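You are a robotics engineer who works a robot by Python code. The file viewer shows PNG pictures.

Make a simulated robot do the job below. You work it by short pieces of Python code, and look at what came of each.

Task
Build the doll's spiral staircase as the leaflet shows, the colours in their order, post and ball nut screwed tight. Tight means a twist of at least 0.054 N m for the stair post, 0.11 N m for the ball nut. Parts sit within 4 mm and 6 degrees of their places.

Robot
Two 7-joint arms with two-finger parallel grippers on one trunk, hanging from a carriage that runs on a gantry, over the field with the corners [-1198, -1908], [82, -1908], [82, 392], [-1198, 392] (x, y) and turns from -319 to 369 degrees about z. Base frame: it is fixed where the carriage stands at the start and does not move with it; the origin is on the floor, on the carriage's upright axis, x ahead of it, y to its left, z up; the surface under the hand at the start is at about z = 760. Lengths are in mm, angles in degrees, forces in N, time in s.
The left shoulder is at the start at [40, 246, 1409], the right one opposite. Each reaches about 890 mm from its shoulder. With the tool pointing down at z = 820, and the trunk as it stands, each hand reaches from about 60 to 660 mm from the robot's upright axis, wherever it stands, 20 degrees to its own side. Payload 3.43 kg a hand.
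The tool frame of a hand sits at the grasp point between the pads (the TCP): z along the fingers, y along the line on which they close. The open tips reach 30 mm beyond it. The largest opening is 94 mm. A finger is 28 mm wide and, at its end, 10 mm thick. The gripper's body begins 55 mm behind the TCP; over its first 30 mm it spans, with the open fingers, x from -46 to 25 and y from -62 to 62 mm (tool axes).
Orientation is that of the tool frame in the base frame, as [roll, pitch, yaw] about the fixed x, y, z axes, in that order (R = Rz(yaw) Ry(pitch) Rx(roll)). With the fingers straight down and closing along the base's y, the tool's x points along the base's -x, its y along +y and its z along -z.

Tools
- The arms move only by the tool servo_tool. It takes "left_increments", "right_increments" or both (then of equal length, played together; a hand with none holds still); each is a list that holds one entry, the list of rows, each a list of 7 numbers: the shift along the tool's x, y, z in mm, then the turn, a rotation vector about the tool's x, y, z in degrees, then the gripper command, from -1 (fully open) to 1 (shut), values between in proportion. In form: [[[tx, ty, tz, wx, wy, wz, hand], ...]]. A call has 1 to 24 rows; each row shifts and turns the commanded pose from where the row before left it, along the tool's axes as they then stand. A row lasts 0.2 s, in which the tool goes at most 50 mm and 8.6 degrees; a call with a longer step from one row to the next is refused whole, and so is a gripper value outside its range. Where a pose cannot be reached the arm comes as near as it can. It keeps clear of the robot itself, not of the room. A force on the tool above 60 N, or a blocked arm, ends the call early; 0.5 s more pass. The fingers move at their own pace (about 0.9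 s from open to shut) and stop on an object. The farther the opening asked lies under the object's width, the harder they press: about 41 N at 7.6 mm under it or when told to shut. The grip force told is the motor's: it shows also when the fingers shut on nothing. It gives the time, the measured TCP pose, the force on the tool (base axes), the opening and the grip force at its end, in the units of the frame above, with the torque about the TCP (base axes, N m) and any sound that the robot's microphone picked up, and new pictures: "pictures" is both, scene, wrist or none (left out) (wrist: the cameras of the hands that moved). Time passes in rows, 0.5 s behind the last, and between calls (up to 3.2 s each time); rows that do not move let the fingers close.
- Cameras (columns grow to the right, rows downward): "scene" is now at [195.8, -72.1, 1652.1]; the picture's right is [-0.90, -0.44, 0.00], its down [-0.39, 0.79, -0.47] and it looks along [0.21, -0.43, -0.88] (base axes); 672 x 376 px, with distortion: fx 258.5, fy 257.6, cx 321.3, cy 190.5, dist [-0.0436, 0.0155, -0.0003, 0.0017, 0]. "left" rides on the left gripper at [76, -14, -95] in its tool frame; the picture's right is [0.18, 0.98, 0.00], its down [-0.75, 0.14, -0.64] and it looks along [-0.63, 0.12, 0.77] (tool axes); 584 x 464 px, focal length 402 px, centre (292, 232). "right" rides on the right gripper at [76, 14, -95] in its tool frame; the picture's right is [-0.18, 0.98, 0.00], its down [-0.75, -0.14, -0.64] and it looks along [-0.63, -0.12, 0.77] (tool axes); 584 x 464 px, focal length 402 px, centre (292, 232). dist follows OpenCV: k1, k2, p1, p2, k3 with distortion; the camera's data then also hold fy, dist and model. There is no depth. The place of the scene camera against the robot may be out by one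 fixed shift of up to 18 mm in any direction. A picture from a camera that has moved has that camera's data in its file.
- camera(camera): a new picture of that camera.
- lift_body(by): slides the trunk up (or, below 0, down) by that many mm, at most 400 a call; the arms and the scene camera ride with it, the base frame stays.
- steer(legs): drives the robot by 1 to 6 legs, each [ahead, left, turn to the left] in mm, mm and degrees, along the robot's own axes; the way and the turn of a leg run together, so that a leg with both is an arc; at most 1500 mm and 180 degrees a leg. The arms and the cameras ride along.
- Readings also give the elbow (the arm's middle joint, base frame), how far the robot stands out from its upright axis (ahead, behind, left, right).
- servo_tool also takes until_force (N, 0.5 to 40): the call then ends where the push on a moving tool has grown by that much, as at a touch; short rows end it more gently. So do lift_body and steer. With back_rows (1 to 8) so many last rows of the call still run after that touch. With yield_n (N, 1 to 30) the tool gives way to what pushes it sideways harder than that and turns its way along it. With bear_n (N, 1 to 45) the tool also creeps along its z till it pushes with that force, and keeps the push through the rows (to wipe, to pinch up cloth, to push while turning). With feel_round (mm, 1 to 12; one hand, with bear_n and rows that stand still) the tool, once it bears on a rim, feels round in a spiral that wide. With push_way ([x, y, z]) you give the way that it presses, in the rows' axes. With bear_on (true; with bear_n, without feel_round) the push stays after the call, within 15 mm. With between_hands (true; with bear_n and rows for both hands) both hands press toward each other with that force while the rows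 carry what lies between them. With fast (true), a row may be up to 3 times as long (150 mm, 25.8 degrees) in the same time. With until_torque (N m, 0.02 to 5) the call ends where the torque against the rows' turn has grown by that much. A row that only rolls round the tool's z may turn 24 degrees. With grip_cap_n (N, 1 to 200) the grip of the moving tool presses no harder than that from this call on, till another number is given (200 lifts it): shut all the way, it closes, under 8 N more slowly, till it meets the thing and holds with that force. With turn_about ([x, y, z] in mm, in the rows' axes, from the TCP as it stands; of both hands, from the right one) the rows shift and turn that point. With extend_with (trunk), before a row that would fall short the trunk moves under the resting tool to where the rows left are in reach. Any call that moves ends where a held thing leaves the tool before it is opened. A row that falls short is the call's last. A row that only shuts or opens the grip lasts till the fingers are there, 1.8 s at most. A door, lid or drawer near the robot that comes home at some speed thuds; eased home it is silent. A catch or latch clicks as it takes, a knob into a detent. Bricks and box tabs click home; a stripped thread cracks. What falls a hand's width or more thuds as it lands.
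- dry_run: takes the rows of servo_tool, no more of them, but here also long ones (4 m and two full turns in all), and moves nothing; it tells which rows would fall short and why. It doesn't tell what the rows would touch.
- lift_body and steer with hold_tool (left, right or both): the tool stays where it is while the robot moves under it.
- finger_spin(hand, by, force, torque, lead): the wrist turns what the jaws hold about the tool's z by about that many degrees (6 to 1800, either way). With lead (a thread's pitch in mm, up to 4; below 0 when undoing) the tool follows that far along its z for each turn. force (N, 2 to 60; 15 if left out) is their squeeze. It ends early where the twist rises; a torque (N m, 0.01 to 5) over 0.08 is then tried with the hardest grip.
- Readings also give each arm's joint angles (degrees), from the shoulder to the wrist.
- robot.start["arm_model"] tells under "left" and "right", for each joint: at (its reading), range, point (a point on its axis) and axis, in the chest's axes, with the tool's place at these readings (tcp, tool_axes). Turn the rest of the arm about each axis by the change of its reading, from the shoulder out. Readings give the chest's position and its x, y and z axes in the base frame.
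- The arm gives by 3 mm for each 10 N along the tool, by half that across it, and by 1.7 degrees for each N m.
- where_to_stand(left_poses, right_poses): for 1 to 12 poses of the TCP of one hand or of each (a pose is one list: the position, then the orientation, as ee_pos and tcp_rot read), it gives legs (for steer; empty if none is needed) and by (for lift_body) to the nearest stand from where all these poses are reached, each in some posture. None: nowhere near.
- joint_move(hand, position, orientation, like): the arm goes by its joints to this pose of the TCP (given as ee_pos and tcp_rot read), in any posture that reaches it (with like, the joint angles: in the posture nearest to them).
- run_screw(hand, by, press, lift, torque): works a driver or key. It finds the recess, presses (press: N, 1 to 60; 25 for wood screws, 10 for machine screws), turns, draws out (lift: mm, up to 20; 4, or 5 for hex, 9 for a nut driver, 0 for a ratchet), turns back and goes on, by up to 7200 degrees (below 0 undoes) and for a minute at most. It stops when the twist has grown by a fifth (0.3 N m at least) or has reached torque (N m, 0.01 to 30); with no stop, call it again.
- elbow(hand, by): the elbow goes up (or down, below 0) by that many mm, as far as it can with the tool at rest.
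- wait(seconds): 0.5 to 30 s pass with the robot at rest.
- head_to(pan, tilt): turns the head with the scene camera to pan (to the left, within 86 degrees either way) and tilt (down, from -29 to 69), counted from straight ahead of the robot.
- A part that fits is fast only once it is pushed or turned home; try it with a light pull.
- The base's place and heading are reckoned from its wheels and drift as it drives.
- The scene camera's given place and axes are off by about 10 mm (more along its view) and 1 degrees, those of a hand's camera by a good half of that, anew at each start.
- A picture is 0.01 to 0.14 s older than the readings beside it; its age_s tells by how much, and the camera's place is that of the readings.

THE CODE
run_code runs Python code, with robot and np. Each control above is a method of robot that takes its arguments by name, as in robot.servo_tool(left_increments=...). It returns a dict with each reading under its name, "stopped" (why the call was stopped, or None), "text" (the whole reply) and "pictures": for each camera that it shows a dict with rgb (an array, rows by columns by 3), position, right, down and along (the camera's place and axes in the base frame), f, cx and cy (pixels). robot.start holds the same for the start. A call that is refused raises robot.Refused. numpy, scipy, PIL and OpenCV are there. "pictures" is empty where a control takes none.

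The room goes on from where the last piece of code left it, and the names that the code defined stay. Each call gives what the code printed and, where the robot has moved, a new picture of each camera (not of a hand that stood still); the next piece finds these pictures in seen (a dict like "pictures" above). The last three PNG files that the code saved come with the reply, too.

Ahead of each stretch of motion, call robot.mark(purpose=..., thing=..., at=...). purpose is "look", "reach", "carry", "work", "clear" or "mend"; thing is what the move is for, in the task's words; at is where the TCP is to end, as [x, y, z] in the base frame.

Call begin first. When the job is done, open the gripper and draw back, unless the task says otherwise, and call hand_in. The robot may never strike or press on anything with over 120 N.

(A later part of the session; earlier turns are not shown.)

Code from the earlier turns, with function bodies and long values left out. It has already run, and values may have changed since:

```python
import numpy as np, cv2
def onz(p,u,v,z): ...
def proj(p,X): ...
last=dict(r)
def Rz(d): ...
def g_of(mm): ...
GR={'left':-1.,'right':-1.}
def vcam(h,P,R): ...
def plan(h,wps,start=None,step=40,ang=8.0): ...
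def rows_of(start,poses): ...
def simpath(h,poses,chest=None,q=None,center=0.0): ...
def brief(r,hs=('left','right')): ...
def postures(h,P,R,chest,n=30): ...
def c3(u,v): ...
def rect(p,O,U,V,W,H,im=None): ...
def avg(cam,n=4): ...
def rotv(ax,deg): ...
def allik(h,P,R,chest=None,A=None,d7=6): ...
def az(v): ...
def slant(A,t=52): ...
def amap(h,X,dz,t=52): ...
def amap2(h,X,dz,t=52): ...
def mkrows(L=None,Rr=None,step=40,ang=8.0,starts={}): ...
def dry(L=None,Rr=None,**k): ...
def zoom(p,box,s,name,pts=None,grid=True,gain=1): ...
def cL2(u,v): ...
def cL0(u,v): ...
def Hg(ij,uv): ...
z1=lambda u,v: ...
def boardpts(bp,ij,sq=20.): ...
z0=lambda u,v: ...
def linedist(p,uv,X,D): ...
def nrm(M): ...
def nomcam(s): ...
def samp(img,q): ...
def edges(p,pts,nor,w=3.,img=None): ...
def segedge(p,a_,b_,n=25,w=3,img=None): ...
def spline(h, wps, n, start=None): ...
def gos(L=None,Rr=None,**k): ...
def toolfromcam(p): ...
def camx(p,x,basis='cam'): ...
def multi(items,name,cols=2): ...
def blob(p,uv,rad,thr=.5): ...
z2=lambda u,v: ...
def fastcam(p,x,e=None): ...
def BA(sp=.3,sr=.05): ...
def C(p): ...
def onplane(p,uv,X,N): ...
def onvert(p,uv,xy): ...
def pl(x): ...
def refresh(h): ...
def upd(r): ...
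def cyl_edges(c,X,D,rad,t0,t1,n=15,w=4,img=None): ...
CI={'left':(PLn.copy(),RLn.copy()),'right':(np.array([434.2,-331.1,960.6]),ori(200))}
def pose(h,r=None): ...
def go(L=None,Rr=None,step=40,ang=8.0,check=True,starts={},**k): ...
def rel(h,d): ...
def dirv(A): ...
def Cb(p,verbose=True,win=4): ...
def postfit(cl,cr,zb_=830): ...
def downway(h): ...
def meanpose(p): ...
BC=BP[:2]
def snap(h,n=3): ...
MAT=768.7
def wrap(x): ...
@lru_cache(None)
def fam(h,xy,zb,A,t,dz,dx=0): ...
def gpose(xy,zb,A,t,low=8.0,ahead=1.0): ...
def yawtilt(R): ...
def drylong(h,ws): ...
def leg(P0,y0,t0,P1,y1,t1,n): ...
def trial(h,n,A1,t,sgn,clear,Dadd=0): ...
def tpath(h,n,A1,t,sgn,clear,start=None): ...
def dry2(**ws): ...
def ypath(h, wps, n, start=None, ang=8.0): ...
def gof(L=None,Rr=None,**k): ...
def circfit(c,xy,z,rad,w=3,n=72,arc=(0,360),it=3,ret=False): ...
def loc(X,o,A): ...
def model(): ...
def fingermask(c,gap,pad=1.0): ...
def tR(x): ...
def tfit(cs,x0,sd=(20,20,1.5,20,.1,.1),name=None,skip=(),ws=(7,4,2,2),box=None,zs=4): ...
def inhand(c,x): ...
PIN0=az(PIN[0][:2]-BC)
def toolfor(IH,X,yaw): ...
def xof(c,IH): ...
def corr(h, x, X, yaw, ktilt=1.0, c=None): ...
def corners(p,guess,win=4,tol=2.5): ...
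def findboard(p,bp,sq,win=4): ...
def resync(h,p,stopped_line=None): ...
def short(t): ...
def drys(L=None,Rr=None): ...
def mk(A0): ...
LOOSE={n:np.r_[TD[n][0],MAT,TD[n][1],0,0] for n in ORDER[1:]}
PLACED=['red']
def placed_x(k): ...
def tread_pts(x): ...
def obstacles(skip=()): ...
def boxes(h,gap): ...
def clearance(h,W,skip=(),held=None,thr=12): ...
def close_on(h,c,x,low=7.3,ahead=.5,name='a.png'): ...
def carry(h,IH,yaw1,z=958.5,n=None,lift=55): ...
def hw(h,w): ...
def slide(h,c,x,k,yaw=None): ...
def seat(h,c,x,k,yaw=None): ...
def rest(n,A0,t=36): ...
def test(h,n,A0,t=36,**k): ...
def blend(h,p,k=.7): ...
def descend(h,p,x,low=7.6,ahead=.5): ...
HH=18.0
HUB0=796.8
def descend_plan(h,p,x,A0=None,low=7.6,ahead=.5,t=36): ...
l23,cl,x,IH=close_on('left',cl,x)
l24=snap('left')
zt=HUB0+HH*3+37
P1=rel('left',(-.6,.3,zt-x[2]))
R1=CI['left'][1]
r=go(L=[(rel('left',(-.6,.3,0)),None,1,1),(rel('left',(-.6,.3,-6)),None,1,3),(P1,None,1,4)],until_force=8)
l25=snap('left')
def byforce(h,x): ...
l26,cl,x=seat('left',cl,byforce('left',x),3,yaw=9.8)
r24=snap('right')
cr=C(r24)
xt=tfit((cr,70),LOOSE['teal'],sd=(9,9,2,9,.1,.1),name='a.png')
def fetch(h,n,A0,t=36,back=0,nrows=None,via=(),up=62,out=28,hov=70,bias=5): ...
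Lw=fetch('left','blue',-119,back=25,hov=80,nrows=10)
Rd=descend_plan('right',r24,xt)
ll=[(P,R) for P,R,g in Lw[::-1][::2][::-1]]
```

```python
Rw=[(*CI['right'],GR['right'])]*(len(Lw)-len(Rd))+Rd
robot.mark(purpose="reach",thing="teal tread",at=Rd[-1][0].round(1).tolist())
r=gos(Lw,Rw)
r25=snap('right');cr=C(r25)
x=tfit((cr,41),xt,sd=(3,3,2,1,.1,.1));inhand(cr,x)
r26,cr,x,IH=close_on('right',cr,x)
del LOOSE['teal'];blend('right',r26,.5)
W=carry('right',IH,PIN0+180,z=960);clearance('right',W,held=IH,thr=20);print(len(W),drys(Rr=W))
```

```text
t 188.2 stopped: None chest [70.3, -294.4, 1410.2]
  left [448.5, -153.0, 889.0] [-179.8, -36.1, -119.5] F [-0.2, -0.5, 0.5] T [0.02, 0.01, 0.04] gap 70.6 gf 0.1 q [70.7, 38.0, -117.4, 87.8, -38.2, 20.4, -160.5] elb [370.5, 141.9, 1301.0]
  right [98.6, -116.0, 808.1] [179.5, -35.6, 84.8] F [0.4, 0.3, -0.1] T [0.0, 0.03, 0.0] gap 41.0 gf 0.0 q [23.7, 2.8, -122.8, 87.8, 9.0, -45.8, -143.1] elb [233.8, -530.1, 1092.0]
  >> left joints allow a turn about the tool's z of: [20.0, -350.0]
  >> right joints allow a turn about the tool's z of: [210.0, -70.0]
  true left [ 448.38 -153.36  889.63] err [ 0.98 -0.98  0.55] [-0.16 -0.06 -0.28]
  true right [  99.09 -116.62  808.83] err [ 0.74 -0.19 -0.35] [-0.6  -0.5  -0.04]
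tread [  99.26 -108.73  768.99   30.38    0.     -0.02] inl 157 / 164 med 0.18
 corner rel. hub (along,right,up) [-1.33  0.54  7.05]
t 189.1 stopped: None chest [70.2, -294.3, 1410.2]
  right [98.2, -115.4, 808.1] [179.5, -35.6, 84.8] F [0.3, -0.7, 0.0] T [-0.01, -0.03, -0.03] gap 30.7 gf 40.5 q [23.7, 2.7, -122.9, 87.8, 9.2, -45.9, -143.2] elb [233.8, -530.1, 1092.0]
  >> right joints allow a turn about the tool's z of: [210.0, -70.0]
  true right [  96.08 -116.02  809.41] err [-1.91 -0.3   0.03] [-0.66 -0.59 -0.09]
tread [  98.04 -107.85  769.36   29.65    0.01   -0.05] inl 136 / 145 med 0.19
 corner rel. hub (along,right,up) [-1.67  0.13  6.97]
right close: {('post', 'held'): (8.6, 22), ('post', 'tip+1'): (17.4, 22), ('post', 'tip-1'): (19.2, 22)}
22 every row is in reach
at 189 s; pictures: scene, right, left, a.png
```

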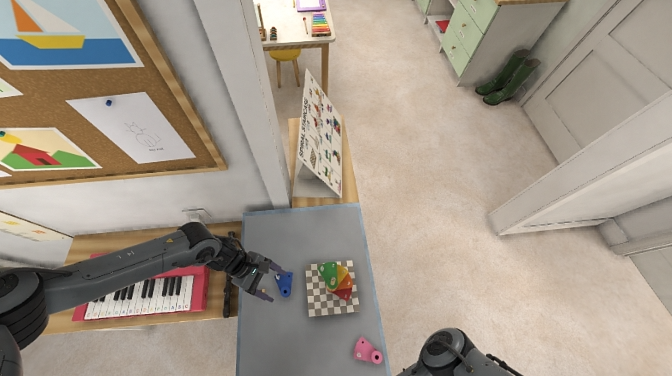

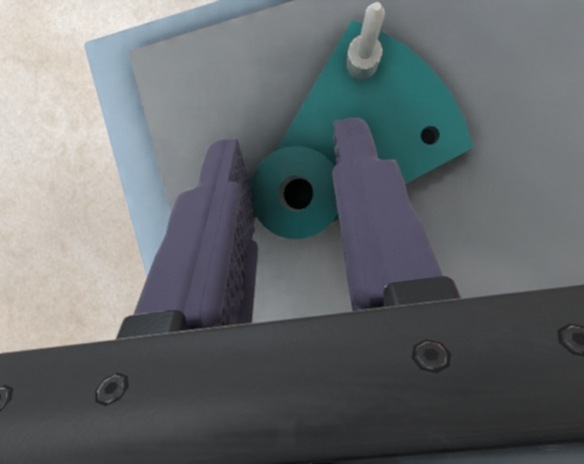

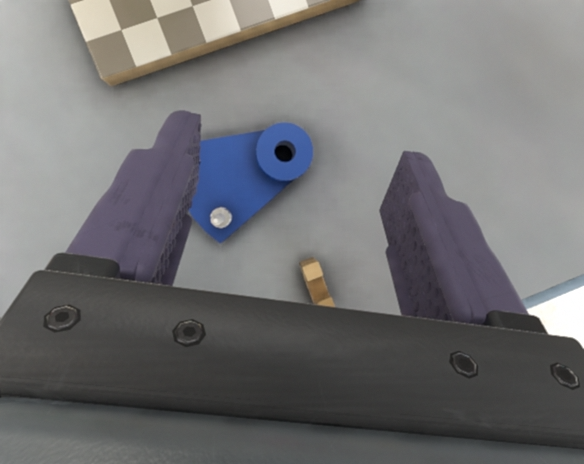

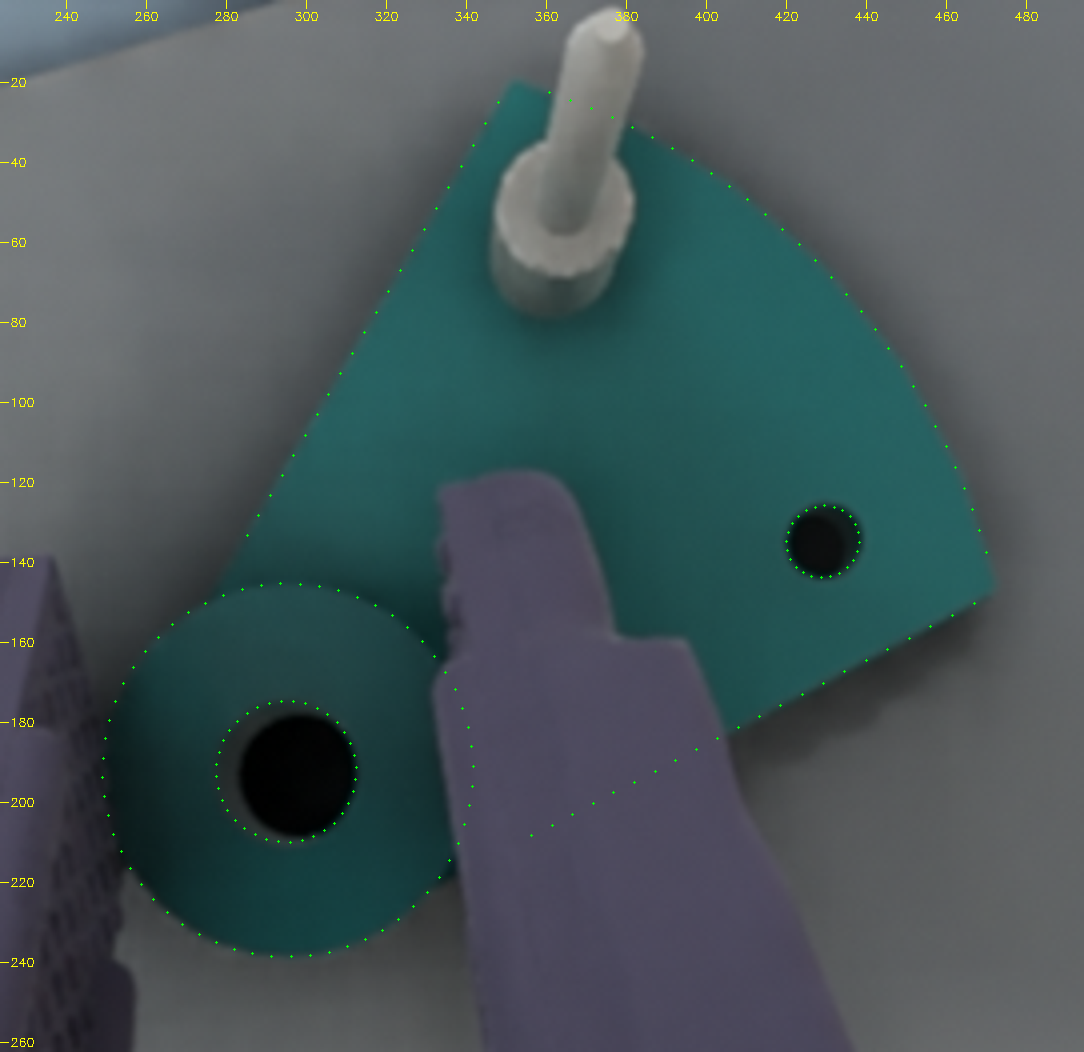

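```python
_obst=obstacles;OTHER=[None]
def obstacles(skip=()):
    O=_obst(skip);h=OTHER[0]
    if h:
        pts=np.vstack([np.stack(np.meshgrid(*[np.linspace(lo,hi,max(2,int((hi-lo)/15)+1)) for lo,hi in b_]),-1).reshape(-1,3) for b_ in boxes(h,last[h+'_finger_gap']).values()])
        O['otherhand']=pts@CI[h][1].T+CI[h][0]
    return O
_clear=clearance
def clearance(h,W,**k):
    OTHER[0]='left' if h=='right' else 'right';return _clear(h,W,**k)
d=clearance('right',W,held=IH,thr=45,skip=('post',))
if d>20:
    robot.mark(purpose="carry",thing="teal tread",at=W[-1][0].round(1).tolist())
    r=gos(Rr=W)
    r27=snap('right');cr=Cb(r27);print(xof(cr,IH))
    x27=tfit((cr,30.6),xof(cr,IH),sd=(2,2,1.5,2,1,1))
    ma=multi([(r26,(240,0,490,250),3,None,True,1.5),(r27,(240,0,490,250),3,None,True,1.2)],'a.png',cols=2)
    zb=zoom(r27,(265,165,330,225),12,'b.png',proj(cr,[np.r_[BC,952]+2.1*dirv(a_) for a_ in range(0,360,30)]))
```

```text
right close: {}
t 194.0 stopped: None chest [70.1, -294.3, 1409.9]
  right [432.8, -337.1, 1003.4] [179.2, -35.3, 105.0] F [-0.6, -0.2, -0.6] T [0.0, -0.02, -0.01] gap 30.5 gf 40.8 q [52.2, 40.6, -76.2, 109.1, -60.8, -5.7, -138.6] elb [338.0, -737.0, 1242.9]
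  >> right joints allow a turn about the tool's z of: [310.0, -40.0]
  true right [ 434.76 -337.13 1002.62] err [1.02 1.35 3.22] [-0.31 -0.24 -0.33]
right 2 corners; pose corr [-0.15 -0.35  0.   -0.02  0.01  0.  ] rms 0.01
[ 431.95 -329.98  963.57   49.71   -0.29   -0.25]
tread [ 431.98 -329.74  962.88   49.75    0.24   -0.06] inl 121 / 153 med 0.24
at 194 s; pictures: scene, right, a.png, b.png
```

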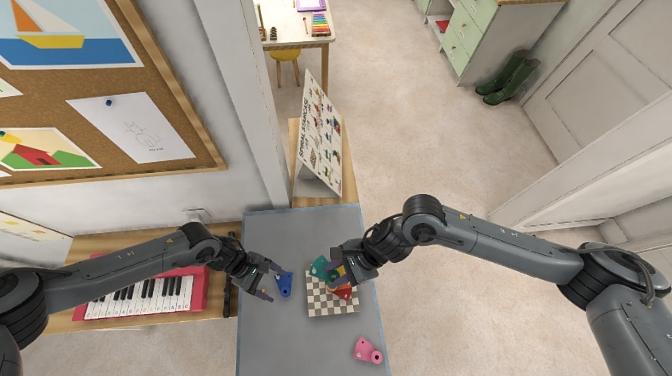

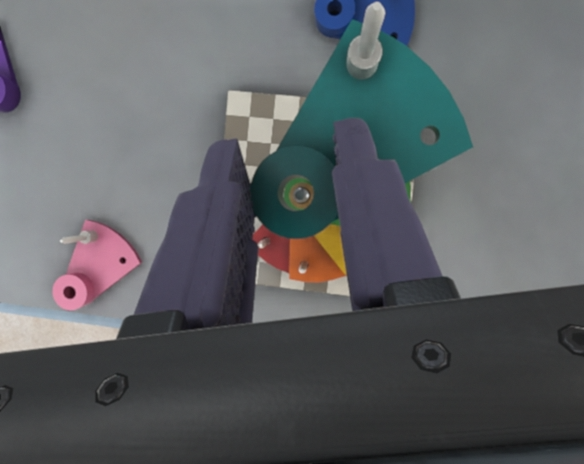

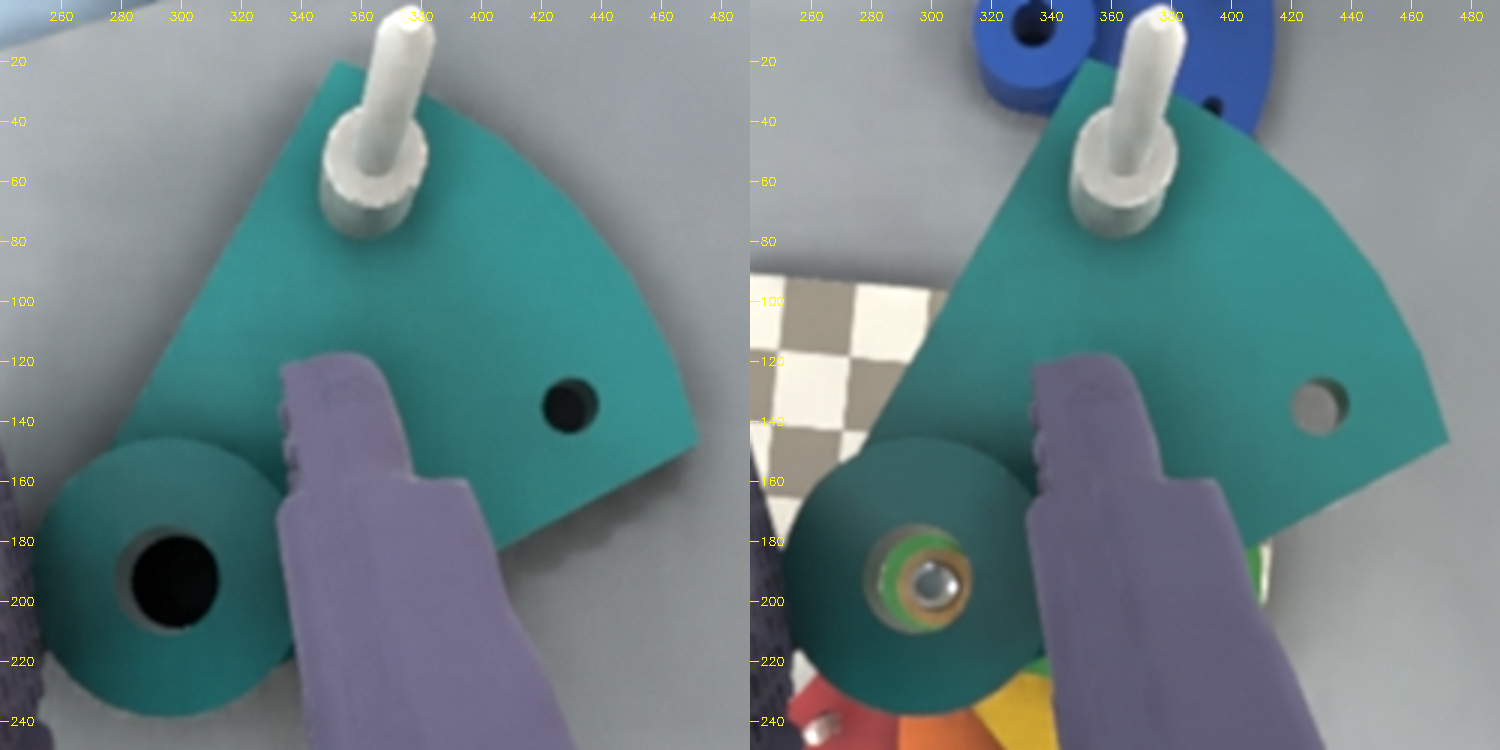

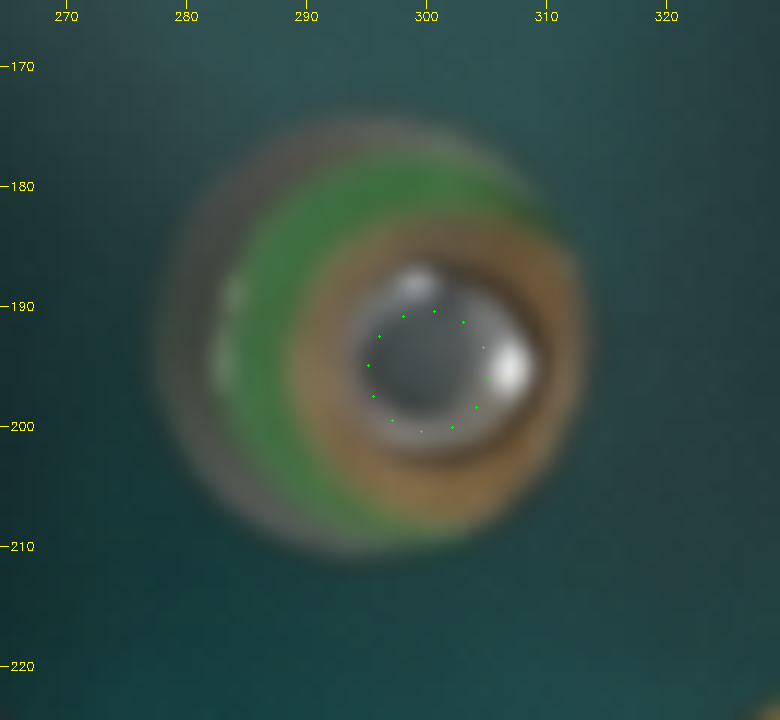

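```python
def slide(h,c,x,k,S_=None,yaw=None,zt=None):
    zt=zt or HUB0+HH*k+37;S_=BC if S_ is None else S_[:2]
    P1,R1=corr(h,x,np.r_[x[:2]+(S_-x[:2])*.85,zt],PIN0+20+40*k if yaw is None else yaw,ktilt=.7,c=c);dz=x[2]-zt
    w=[(P1+[0,0,dz-4],R1,1,1)]
    if zt<933: w+=[(P1+[0,0,941-zt],R1,1,1),(P1+[0,0,934-zt],R1,1,3)]
    w+=[(P1,R1,1,2)]
    r=go(**hw(h,w),until_force=8)
    p=snap(h);c=Cb(p);x=xof(c,IH);print(x)
    if r['stopped']: CI[h]=(P1+[0,0,x[2]-zt],R1)
    return p,c,x
def pinview(p,c,x,k,name='b.png'):
    u,v=proj(c,x[:3]+tR(x)@(52*dirv(-20)+[0,0,2.5]))[0].astype(int);print('hole px',u,v)
    u=int(np.clip(u,30,554));v=int(np.clip(v,30,434))
    return zoom(p,(u-30,v-30,u+30,v+30),10,name,proj(c,[np.r_[BC,HUB0+HH*k+31.3]+52*dirv(PIN0+40*k)+1.2*dirv(a_) for a_ in range(0,360,45)]),gain=1.2)
r28,cr,x=slide('right',cr,xof(cr,IH),4,onz(cr,*zb(424,362),952))
ma=multi([(r27,(240,0,490,250),3,None,True,1.2),(r28,(240,0,490,250),3,None,True,1.2)],'a.png',cols=2);zb=pinview(r28,cr,x,4)
```

```text
t 197.0 stopped: None chest [70.1, -294.3, 1409.9]
  right [433.1, -338.4, 944.5] [179.3, -35.3, 105.4] F [-0.5, 0.5, -0.3] T [-0.03, 0.02, -0.04] gap 30.5 gf 40.6 q [48.2, 38.4, -79.3, 101.2, -55.7, -6.2, -146.9] elb [327.8, -728.7, 1222.2]
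  >> right joints allow a turn about the tool's z of: [330.0, -30.0]
  true right [ 434.43 -336.99  946.04] err [0.74 2.06 4.44] [-0.49 -0.32 -0.14]
right 4 corners; pose corr [-0.05 -0.23 -0.52 -0.02 -0.01  0.04] rms 0.08
[ 431.92 -330.45  905.31   50.22   -0.29   -0.18]
hole px 427 136
at 197 s; pictures: scene, right, a.png, b.png
```

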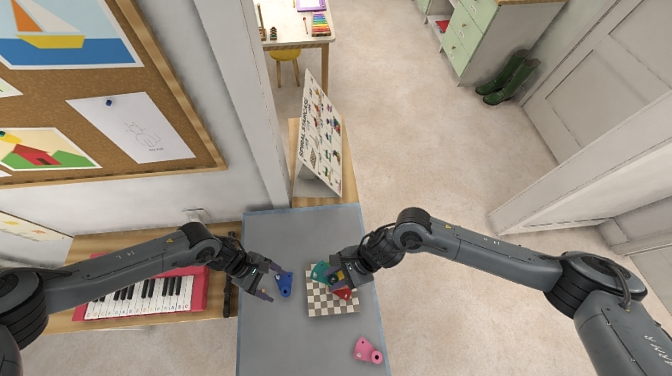

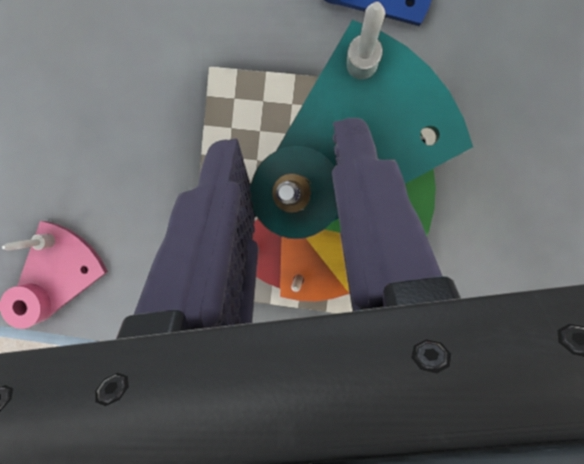

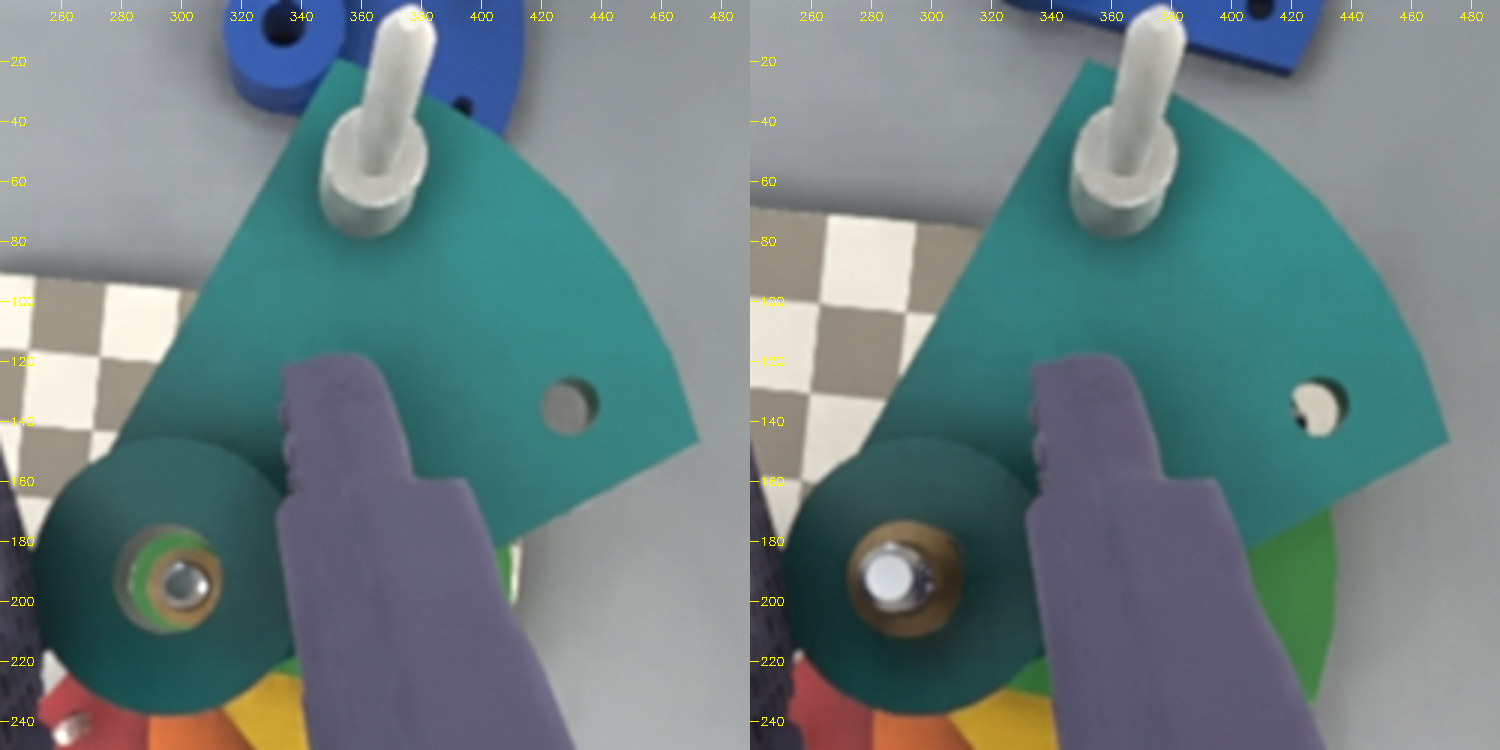

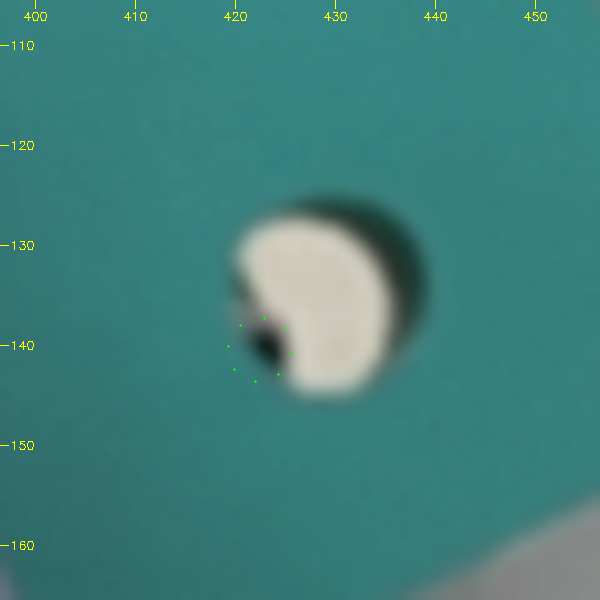

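```python
r29,cr,x=seat('right',cr,byforce('right',x),4)
if abs(x[2]-(HUB0+HH*4))<1.5:
    PLACED.append('teal');blend('right',r29,.8)
    CI['right']=(CI['right'][0],nrm(CI['right'][1]+2*r29['T'][1]))
    l27=snap('left');cl=C(l27);xbl=tfit((cl,70),LOOSE['blue'],sd=(9,9,2,9,.1,.1),name='a.png');inhand(cl,xbl);LOOSE['blue']=xbl;blend('left',l27)
    Ld=descend_plan('left',l27,xbl,-119);clearance('left',Ld)
    LOOSE['purple'][3]=126
    for A0 in (70,85,100,115): Rw=test('right','purple',A0,via=[((330,-385,960),.4)],hov=55,out=10)
    clearance('right',Rw)
```

```text
t 199.6 stopped: None chest [70.0, -294.2, 1410.1]
  right [434.3, -338.5, 907.9] [179.5, -35.6, 105.4] F [-3.2, 1.2, 4.5] T [0.1, 0.15, -0.02] gap 30.5 gf 41.1 q [45.9, 36.6, -81.1, 95.2, -52.2, -5.3, -152.1] elb [325.1, -719.3, 1211.2]
  >> right joints allow a turn about the tool's z of: [340.0, -50.0]
  true right [ 433.39 -337.62  908.02] err [-0.25  1.45  4.96] [-0.35 -0.24  0.23]
right 5 corners; pose corr [ 0.39 -0.32  0.29 -0.02  0.01  0.01] rms 0.12
[ 432.28 -330.72  868.85   50.33   -0.02    0.03] expected z 868.8
tread [ 432.48 -182.04  769.14    5.1    -0.01    0.03] inl 133 / 138 med 0.12
 corner rel. hub (along,right,up) [-26.31   0.72  89.05]
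left close: {('blue', 'tip+1'): (4.7, 5), ('blue', 'tip-1'): (4.3, 7), ('blue', 'fing-1'): (5.7, 7)}
purple 70 fetch rows 8 every row is in reach
purple 85 fetch rows 8 every row is in reach
purple 100 fetch rows 8 every row is in reach
purple 115 fetch rows 8 every row is in reach
right close: {('post', 'tip+1'): (9.4, 1), ('post', 'fing+1'): (9.4, 1), ('post', 'tip-1'): (9.4, 1), ('post', 'fing-1'): (9.5, 1), ('green', 'tip+1'): (5.9, 1), ('green', 'tip-1'): (6.0, 1), ('teal', 'tip+1'): (0.0, 1), ('teal', 'fing+1'): (9.7, 1), ('teal', 'tip-1'): (0.0, 1), ('teal', 'fing-1'): (9.4, 1)}
at 200 s; pictures: scene, right, a.png
```

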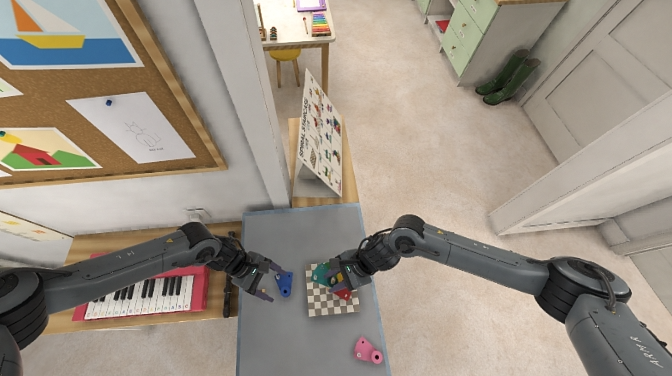

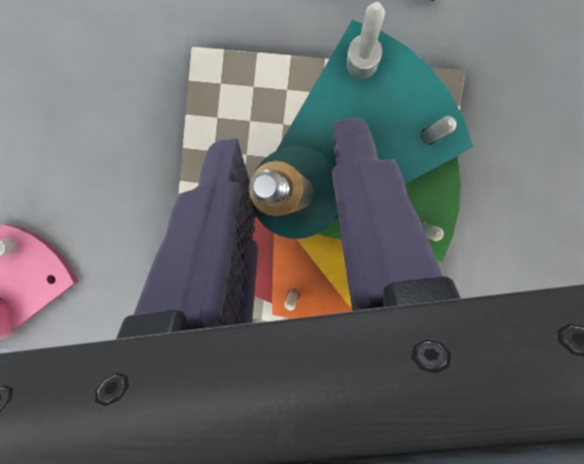

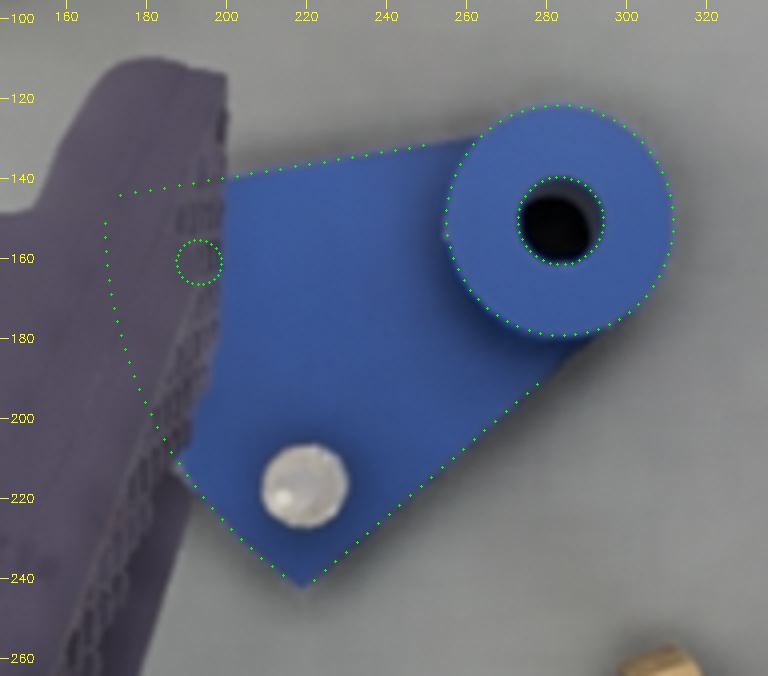

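```python
Rw=fetch('right','purple',108,via=[((330,-385,955),.4)],hov=55,out=10);clearance('right',Rw)
rr=[(P,R) for P,R,g in Rw[::-1][::2][::-1]];t=dry2(right=rr,left=[CI['left']]*(len(rr)-1)+rest('blue',-119));print(t)
if 'every row' in t:
    Lw=[(*CI['left'],GR['left'])]*(len(Rw)-len(Ld))+Ld
    robot.mark(purpose="reach",thing="blue tread",at=Ld[-1][0].round(1).tolist())
    r=gos(Lw,Rw)
    l28=snap('left');cl=C(l28)
    x=tfit((cl,41),xbl,sd=(3,3,2,1,.1,.1));inhand(cl,x)
    l29,cl,x,IH=close_on('left',cl,x)
    del LOOSE['blue'];blend('left',l29,.5)
    W=carry('left',IH,PIN0+220,z=960);clearance('left',W,held=IH,thr=25);print(len(W),drys(W))
```

```text
right close: {('post', 'tip+1'): (9.4, 1), ('post', 'fing+1'): (9.4, 1), ('post', 'tip-1'): (9.4, 1), ('post', 'fing-1'): (9.5, 1), ('green', 'tip+1'): (5.9, 1), ('green', 'tip-1'): (6.0, 1), ('teal', 'tip+1'): (0.0, 1), ('teal', 'fing+1'): (9.7, 1), ('teal', 'tip-1'): (0.0, 1), ('teal', 'fing-1'): (9.4, 1)}
every row is in reach
t 204.1 stopped: None chest [70.3, -294.5, 1410.0]
  left [435.6, -174.5, 809.2] [179.9, -36.0, -118.7] F [-0.3, 0.5, -1.1] T [-0.01, 0.05, -0.05] gap 40.7 gf 0.0 q [61.3, 29.4, -118.6, 74.4, -32.3, 21.0, -162.8] elb [371.4, 96.6, 1247.0]
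  right [146.3, -273.6, 860.3] [179.9, -35.5, 107.6] F [0.1, 0.9, 0.4] T [0.02, 0.01, -0.01] gap 68.5 gf 0.2 q [18.3, 36.0, -93.9, 113.9, -26.3, -36.7, -165.2] elb [201.0, -713.8, 1130.7]
  >> left joints allow a turn about the tool's z of: [30.0, -360.0]
  >> right joints allow a turn about the tool's z of: [340.0, -40.0]
  true left [ 435.49 -175.75  808.99] err [-0.24 -0.02  0.31] [-0.02  0.1   0.1 ]
  true right [ 145.51 -273.75  860.93] err [ 1.7   2.05 -3.15] [-0.56 -0.19 -0.64]
tread [ 433.34 -182.21  769.42    5.2    -0.01    0.  ] inl 122 / 126 med 0.17
 corner rel. hub (along,right,up) [-0.77  1.53  7.29]
t 205.3 stopped: None chest [70.2, -294.3, 1409.9]
  left [435.7, -174.3, 808.7] [179.9, -36.0, -118.7] F [-0.2, 0.5, 0.5] T [0.0, -0.01, -0.03] gap 30.5 gf 41.2 q [61.3, 29.2, -118.6, 74.0, -32.4, 21.2, -162.8] elb [372.4, 92.7, 1248.0]
  >> left joints allow a turn about the tool's z of: [30.0, -360.0]
  true left [ 436.38 -175.25  808.23] err [-0.32  1.27 -0.45] [0.12 0.16 0.06]
tread [ 432.48 -181.27  769.18    5.42   -0.01   -0.02] inl 120 / 127 med 0.17
 corner rel. hub (along,right,up) [-0.95  0.1   6.9 ]
left close: {('post', 'held'): (8.6, 18), ('post', 'tip+1'): (16.9, 18), ('post', 'tip-1'): (19.2, 18)}
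18 every row is in reach
at 205 s; pictures: scene, right, left, a.png
```

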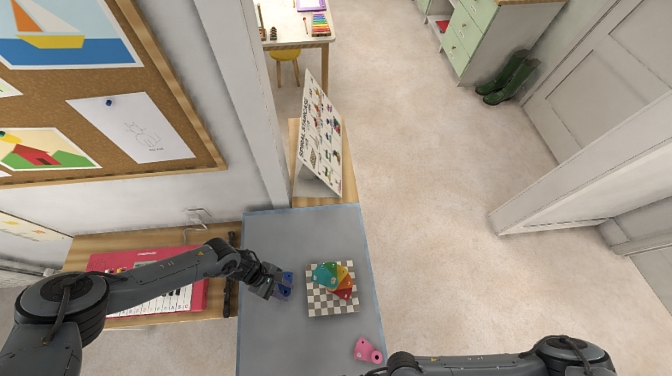

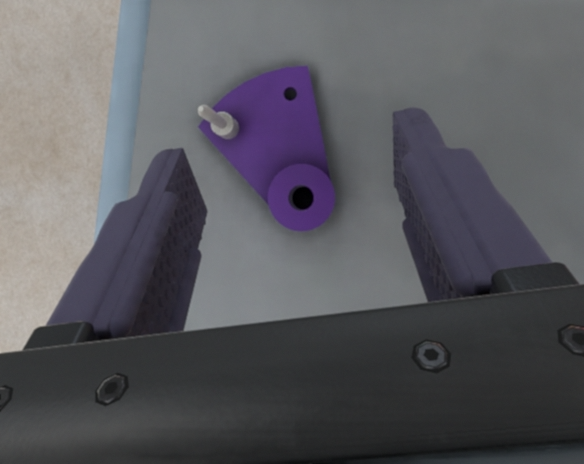

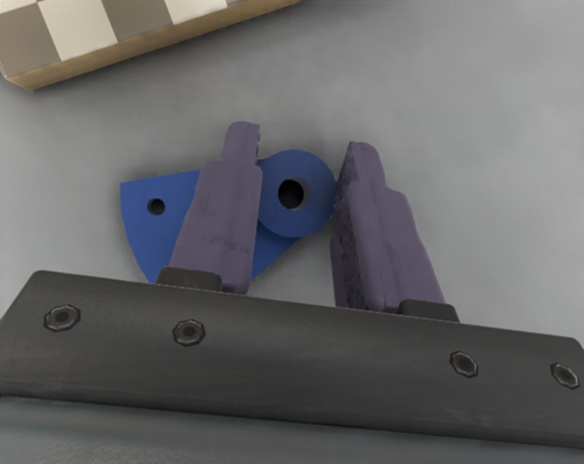

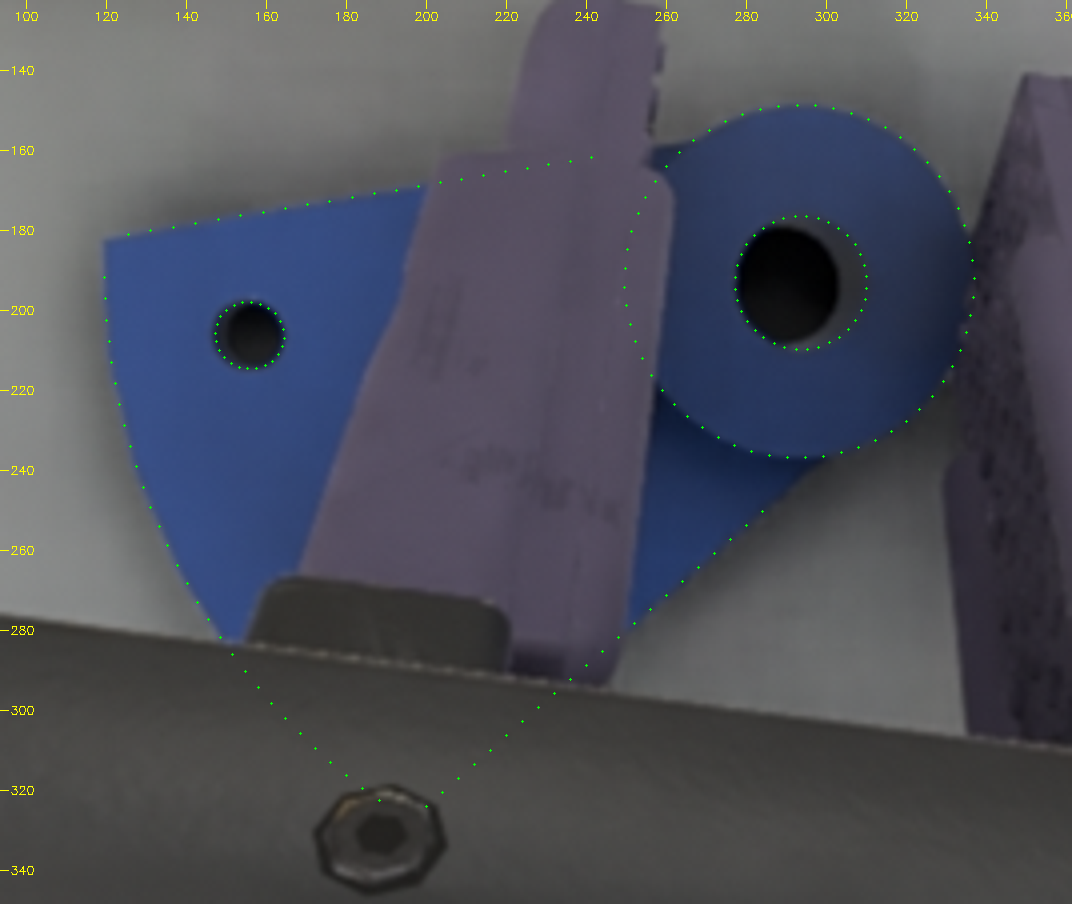

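```python
robot.mark(purpose="carry",thing="blue tread",at=W[-1][0].round(1).tolist())
r=gos(W)
l30=snap('left');cl=Cb(l30);print(xof(cl,IH))
x30=tfit((cl,30.6),xof(cl,IH),sd=(2,2,1.5,2,1,1))
ma=multi([(l29,(105,135,355,290),3,None,True,1.4),(l30,(105,135,355,290),3,None,True,1.2)],'a.png',cols=2)
zb=zoom(l30,(260,165,325,225),12,'b.png',proj(cl,[np.r_[BC,952]+2.1*dirv(a_) for a_ in range(0,360,30)]))
```

```text
t 209.5 stopped: None chest [70.8, -295.2, 1407.8]
  left [427.8, -323.3, 998.3] [179.6, -36.0, -34.1] F [0.1, 1.1, -0.5] T [-0.02, 0.05, -0.04] gap 30.5 gf 41.1 q [55.9, 25.9, -94.6, 118.8, -46.9, -61.9, -63.6] elb [367.5, 69.8, 1226.1]
  >> left joints allow a turn about the tool's z of: [160.0, -300.0]
  true left [ 429.39 -323.69  999.25] err [ 3.68  2.96 -0.04] [-0.22  0.03 -0.08]
left 3 corners; pose corr [-0.88  0.18  0.64  0.02  0.05  0.05] rms 0.04
[ 433.77 -327.59  960.12   89.94   -0.17    0.11]
tread [ 433.78 -327.5   959.47   90.02   -0.22    0.2 ] inl 102 / 125 med 0.27
at 209 s; pictures: scene, left, a.png, b.png
```

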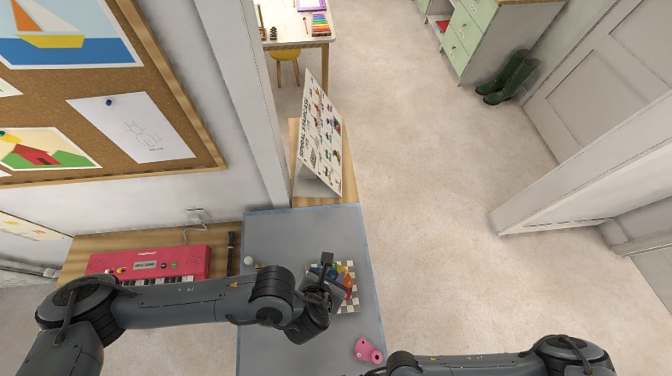

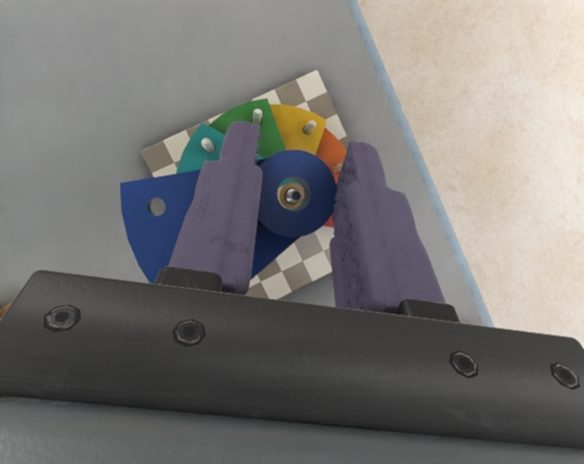

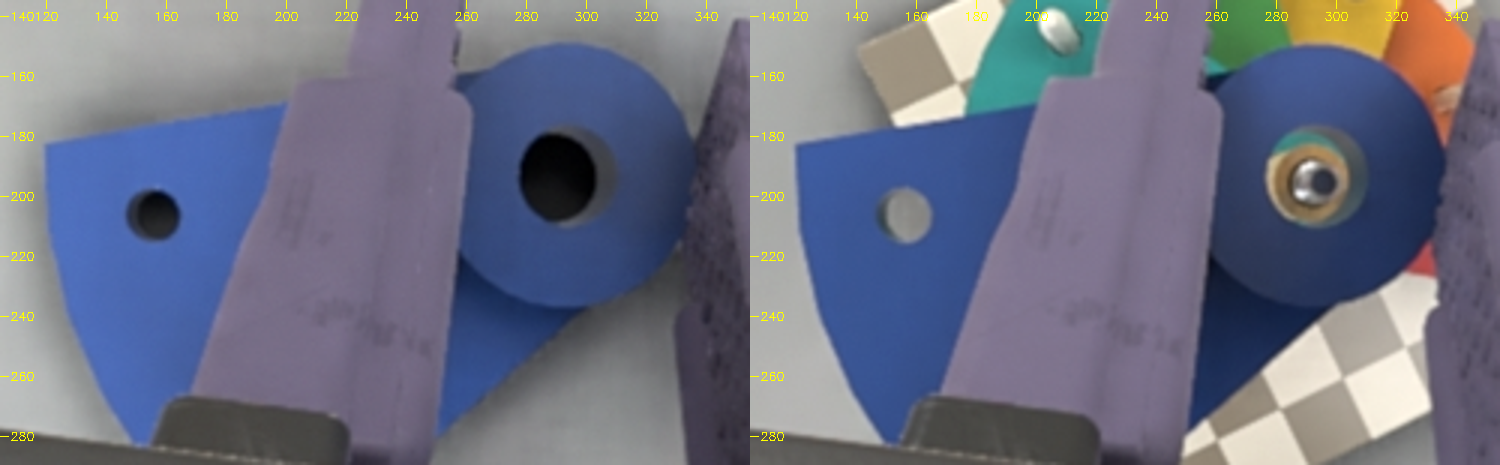

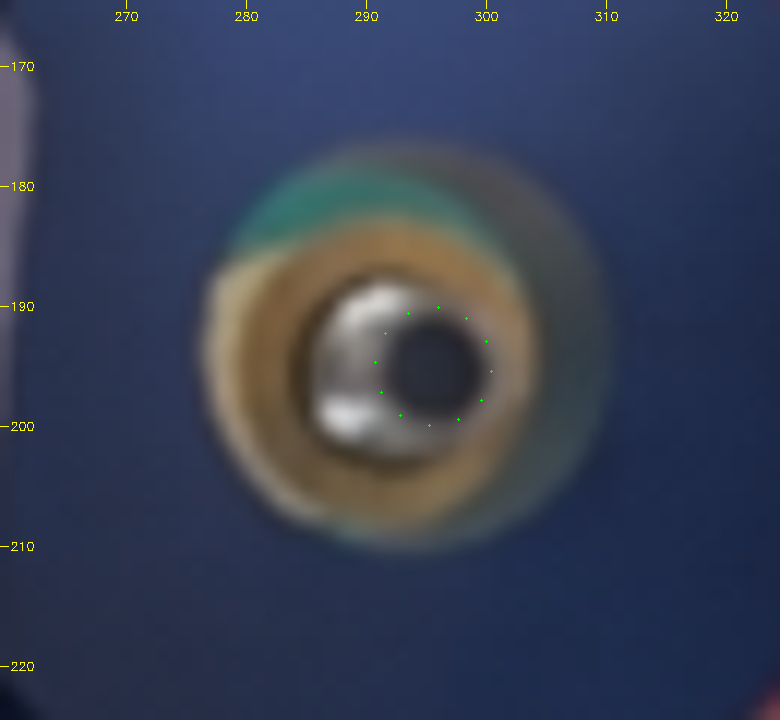

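```python
x=xof(cl,IH);S_=onz(cl,*zb(433,369),952)
l31,cl,x=slide('left',cl,x,5,x[:2]+(S_[:2]-x[:2])/.88,zt=943)
if np.linalg.norm(x[:2]-BC)<1.5:
    zt=HUB0+HH*5+37;P1,R1=corr('left',x,np.r_[x[:2]+(BC-x[:2])*.8,zt],90.2,ktilt=.5,c=cl)
    r=go(L=[(P1+[0,0,941-zt],R1,1,1),(P1+[0,0,934-zt],R1,1,3),(P1,R1,1,2)],until_force=8)
    l31=snap('left');cl=Cb(l31);x=xof(cl,IH);print(x)
    if r['stopped']: CI['left']=(P1+[0,0,x[2]-zt],R1)
zb=pinview(l31,cl,x,5)
```

```text
t 210.7 stopped: None chest [70.8, -295.5, 1407.8]
  left [423.0, -326.4, 981.3] [179.6, -36.0, -34.2] F [0.2, 0.0, -0.4] T [0.03, 0.0, 0.02] gap 30.5 gf 40.9 q [56.4, 25.6, -99.3, 117.1, -38.7, -61.9, -68.1] elb [367.3, 71.7, 1228.8]
  >> left joints allow a turn about the tool's z of: [160.0, -280.0]
  true left [ 424.3  -327.28  981.05] err [ 0.58  2.51 -1.11] [-0.33  0.1  -0.23]
left 2 corners; pose corr [-0.66 -0.33  0.12 -0.01  0.04  0.03] rms 0.07
[ 429.05 -331.48  942.01   89.84   -0.2     0.09]
hole px 157 206
at 211 s; pictures: scene, left, b.png
```

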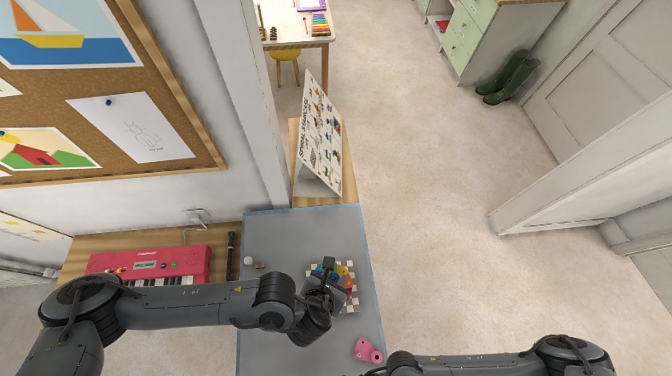

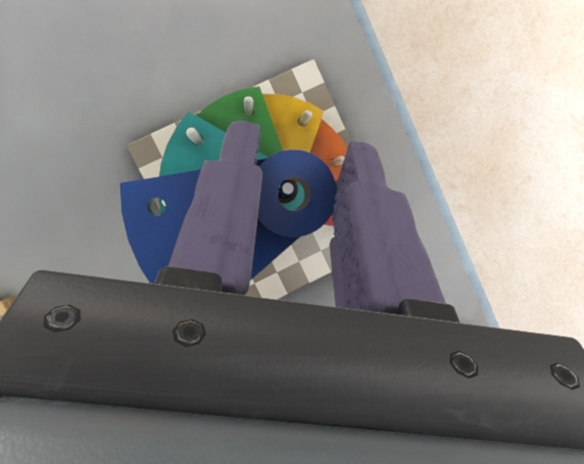

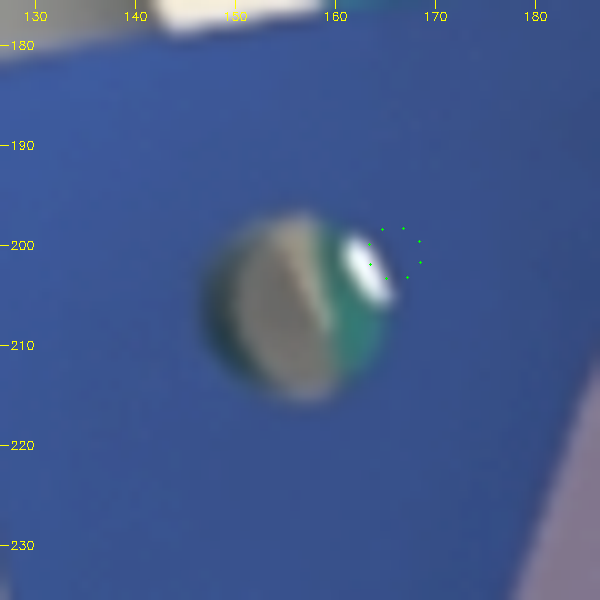

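```python
r=go(L=[(rel('left',(*(BC-x[:2])*.8,-1)),None,1,1)],check=False)
l31=snap('left');cl=Cb(l31);x=xof(cl,IH);print(x)
if np.linalg.norm(x[:2]-BC)<1.2:
    zt=HUB0+HH*5+37;P1,R1=corr('left',x,np.r_[x[:2]+(BC-x[:2])*.8,zt],90.2,ktilt=.5,c=cl)
    r=go(L=[(P1+[0,0,940-zt],R1,1,1),(P1+[0,0,934-zt],R1,1,3),(P1,R1,1,2)],until_force=8)
    l31=snap('left');cl=Cb(l31);x=xof(cl,IH);print(x)
    if r['stopped']: CI['left']=(P1+[0,0,x[2]-zt],R1)
zb=pinview(l31,cl,x,5)
```

```text
t 211.2 stopped: None chest [70.8, -295.6, 1407.8]
  left [425.2, -327.7, 981.8] [179.8, -36.1, -34.2] F [-0.4, -0.3, -0.5] T [0.0, 0.02, 0.01] gap 30.5 gf 41.2 q [56.5, 25.4, -99.0, 116.7, -39.0, -61.7, -68.1] elb [371.3, 71.0, 1225.9]
  >> left joints allow a turn about the tool's z of: [160.0, -280.0]
  true left [ 425.87 -328.43  982.64] err [-0.09  0.81  1.48] [-0.27  0.11 -0.23]
left 2 corners; pose corr [-0.51 -0.35  0.04 -0.02  0.03  0.02] rms 0.03
[ 431.15 -332.67  942.98   89.88   -0.13    0.  ]
hole px 157 206
at 211 s; pictures: scene, b.png
```

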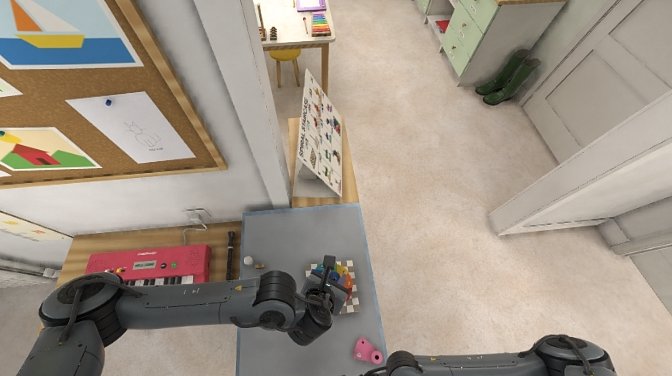

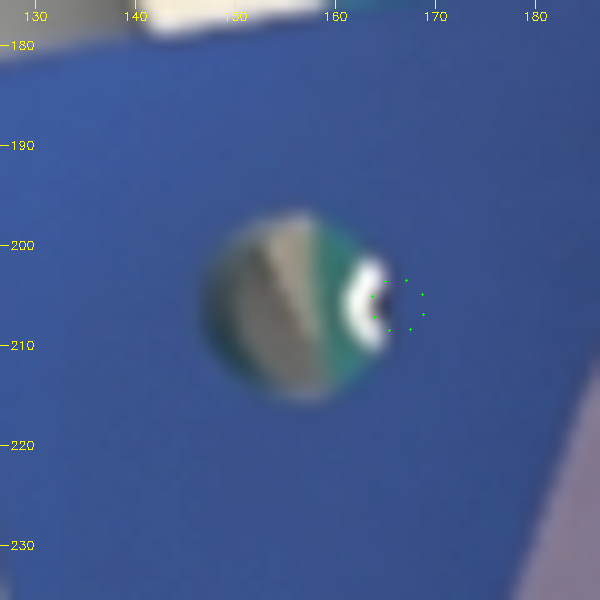

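```python
zt=HUB0+HH*5+37;P1=rel('left',(.5,.9,zt-x[2]+1));R1=Rz(.3)@CI['left'][1]
r=go(L=[(P1+[0,0,940-zt],R1,1,1),(P1+[0,0,933-zt],R1,1,4),(P1,R1,1,2)],until_force=8)
l31=snap('left');cl=Cb(l31);x=xof(cl,IH);print(x)
if r['stopped']: CI['left']=(P1+[0,0,x[2]-zt],R1)
zb=pinview(l31,cl,x,5)
```

```text
t 213.0 stopped: None chest [70.8, -295.5, 1407.8]
  left [425.2, -326.9, 962.4] [179.8, -36.0, -34.1] F [-0.2, 0.5, -0.2] T [0.0, -0.02, 0.04] gap 30.5 gf 41.7 q [57.3, 25.1, -103.7, 114.6, -31.4, -60.9, -71.9] elb [376.8, 67.5, 1227.4]
  >> left joints allow a turn about the tool's z of: [160.0, -270.0]
  true left [ 426.47 -326.51  962.21] err [ 0.01  1.83 -0.77] [-0.13  0.08 -0.25]
left 2 corners; pose corr [-0.42 -0.47  0.09 -0.02  0.02  0.03] rms 0.05
[ 431.54 -331.34  923.11   90.08   -0.03    0.03]
hole px 157 206
at 213 s; pictures: scene, left, b.png
```

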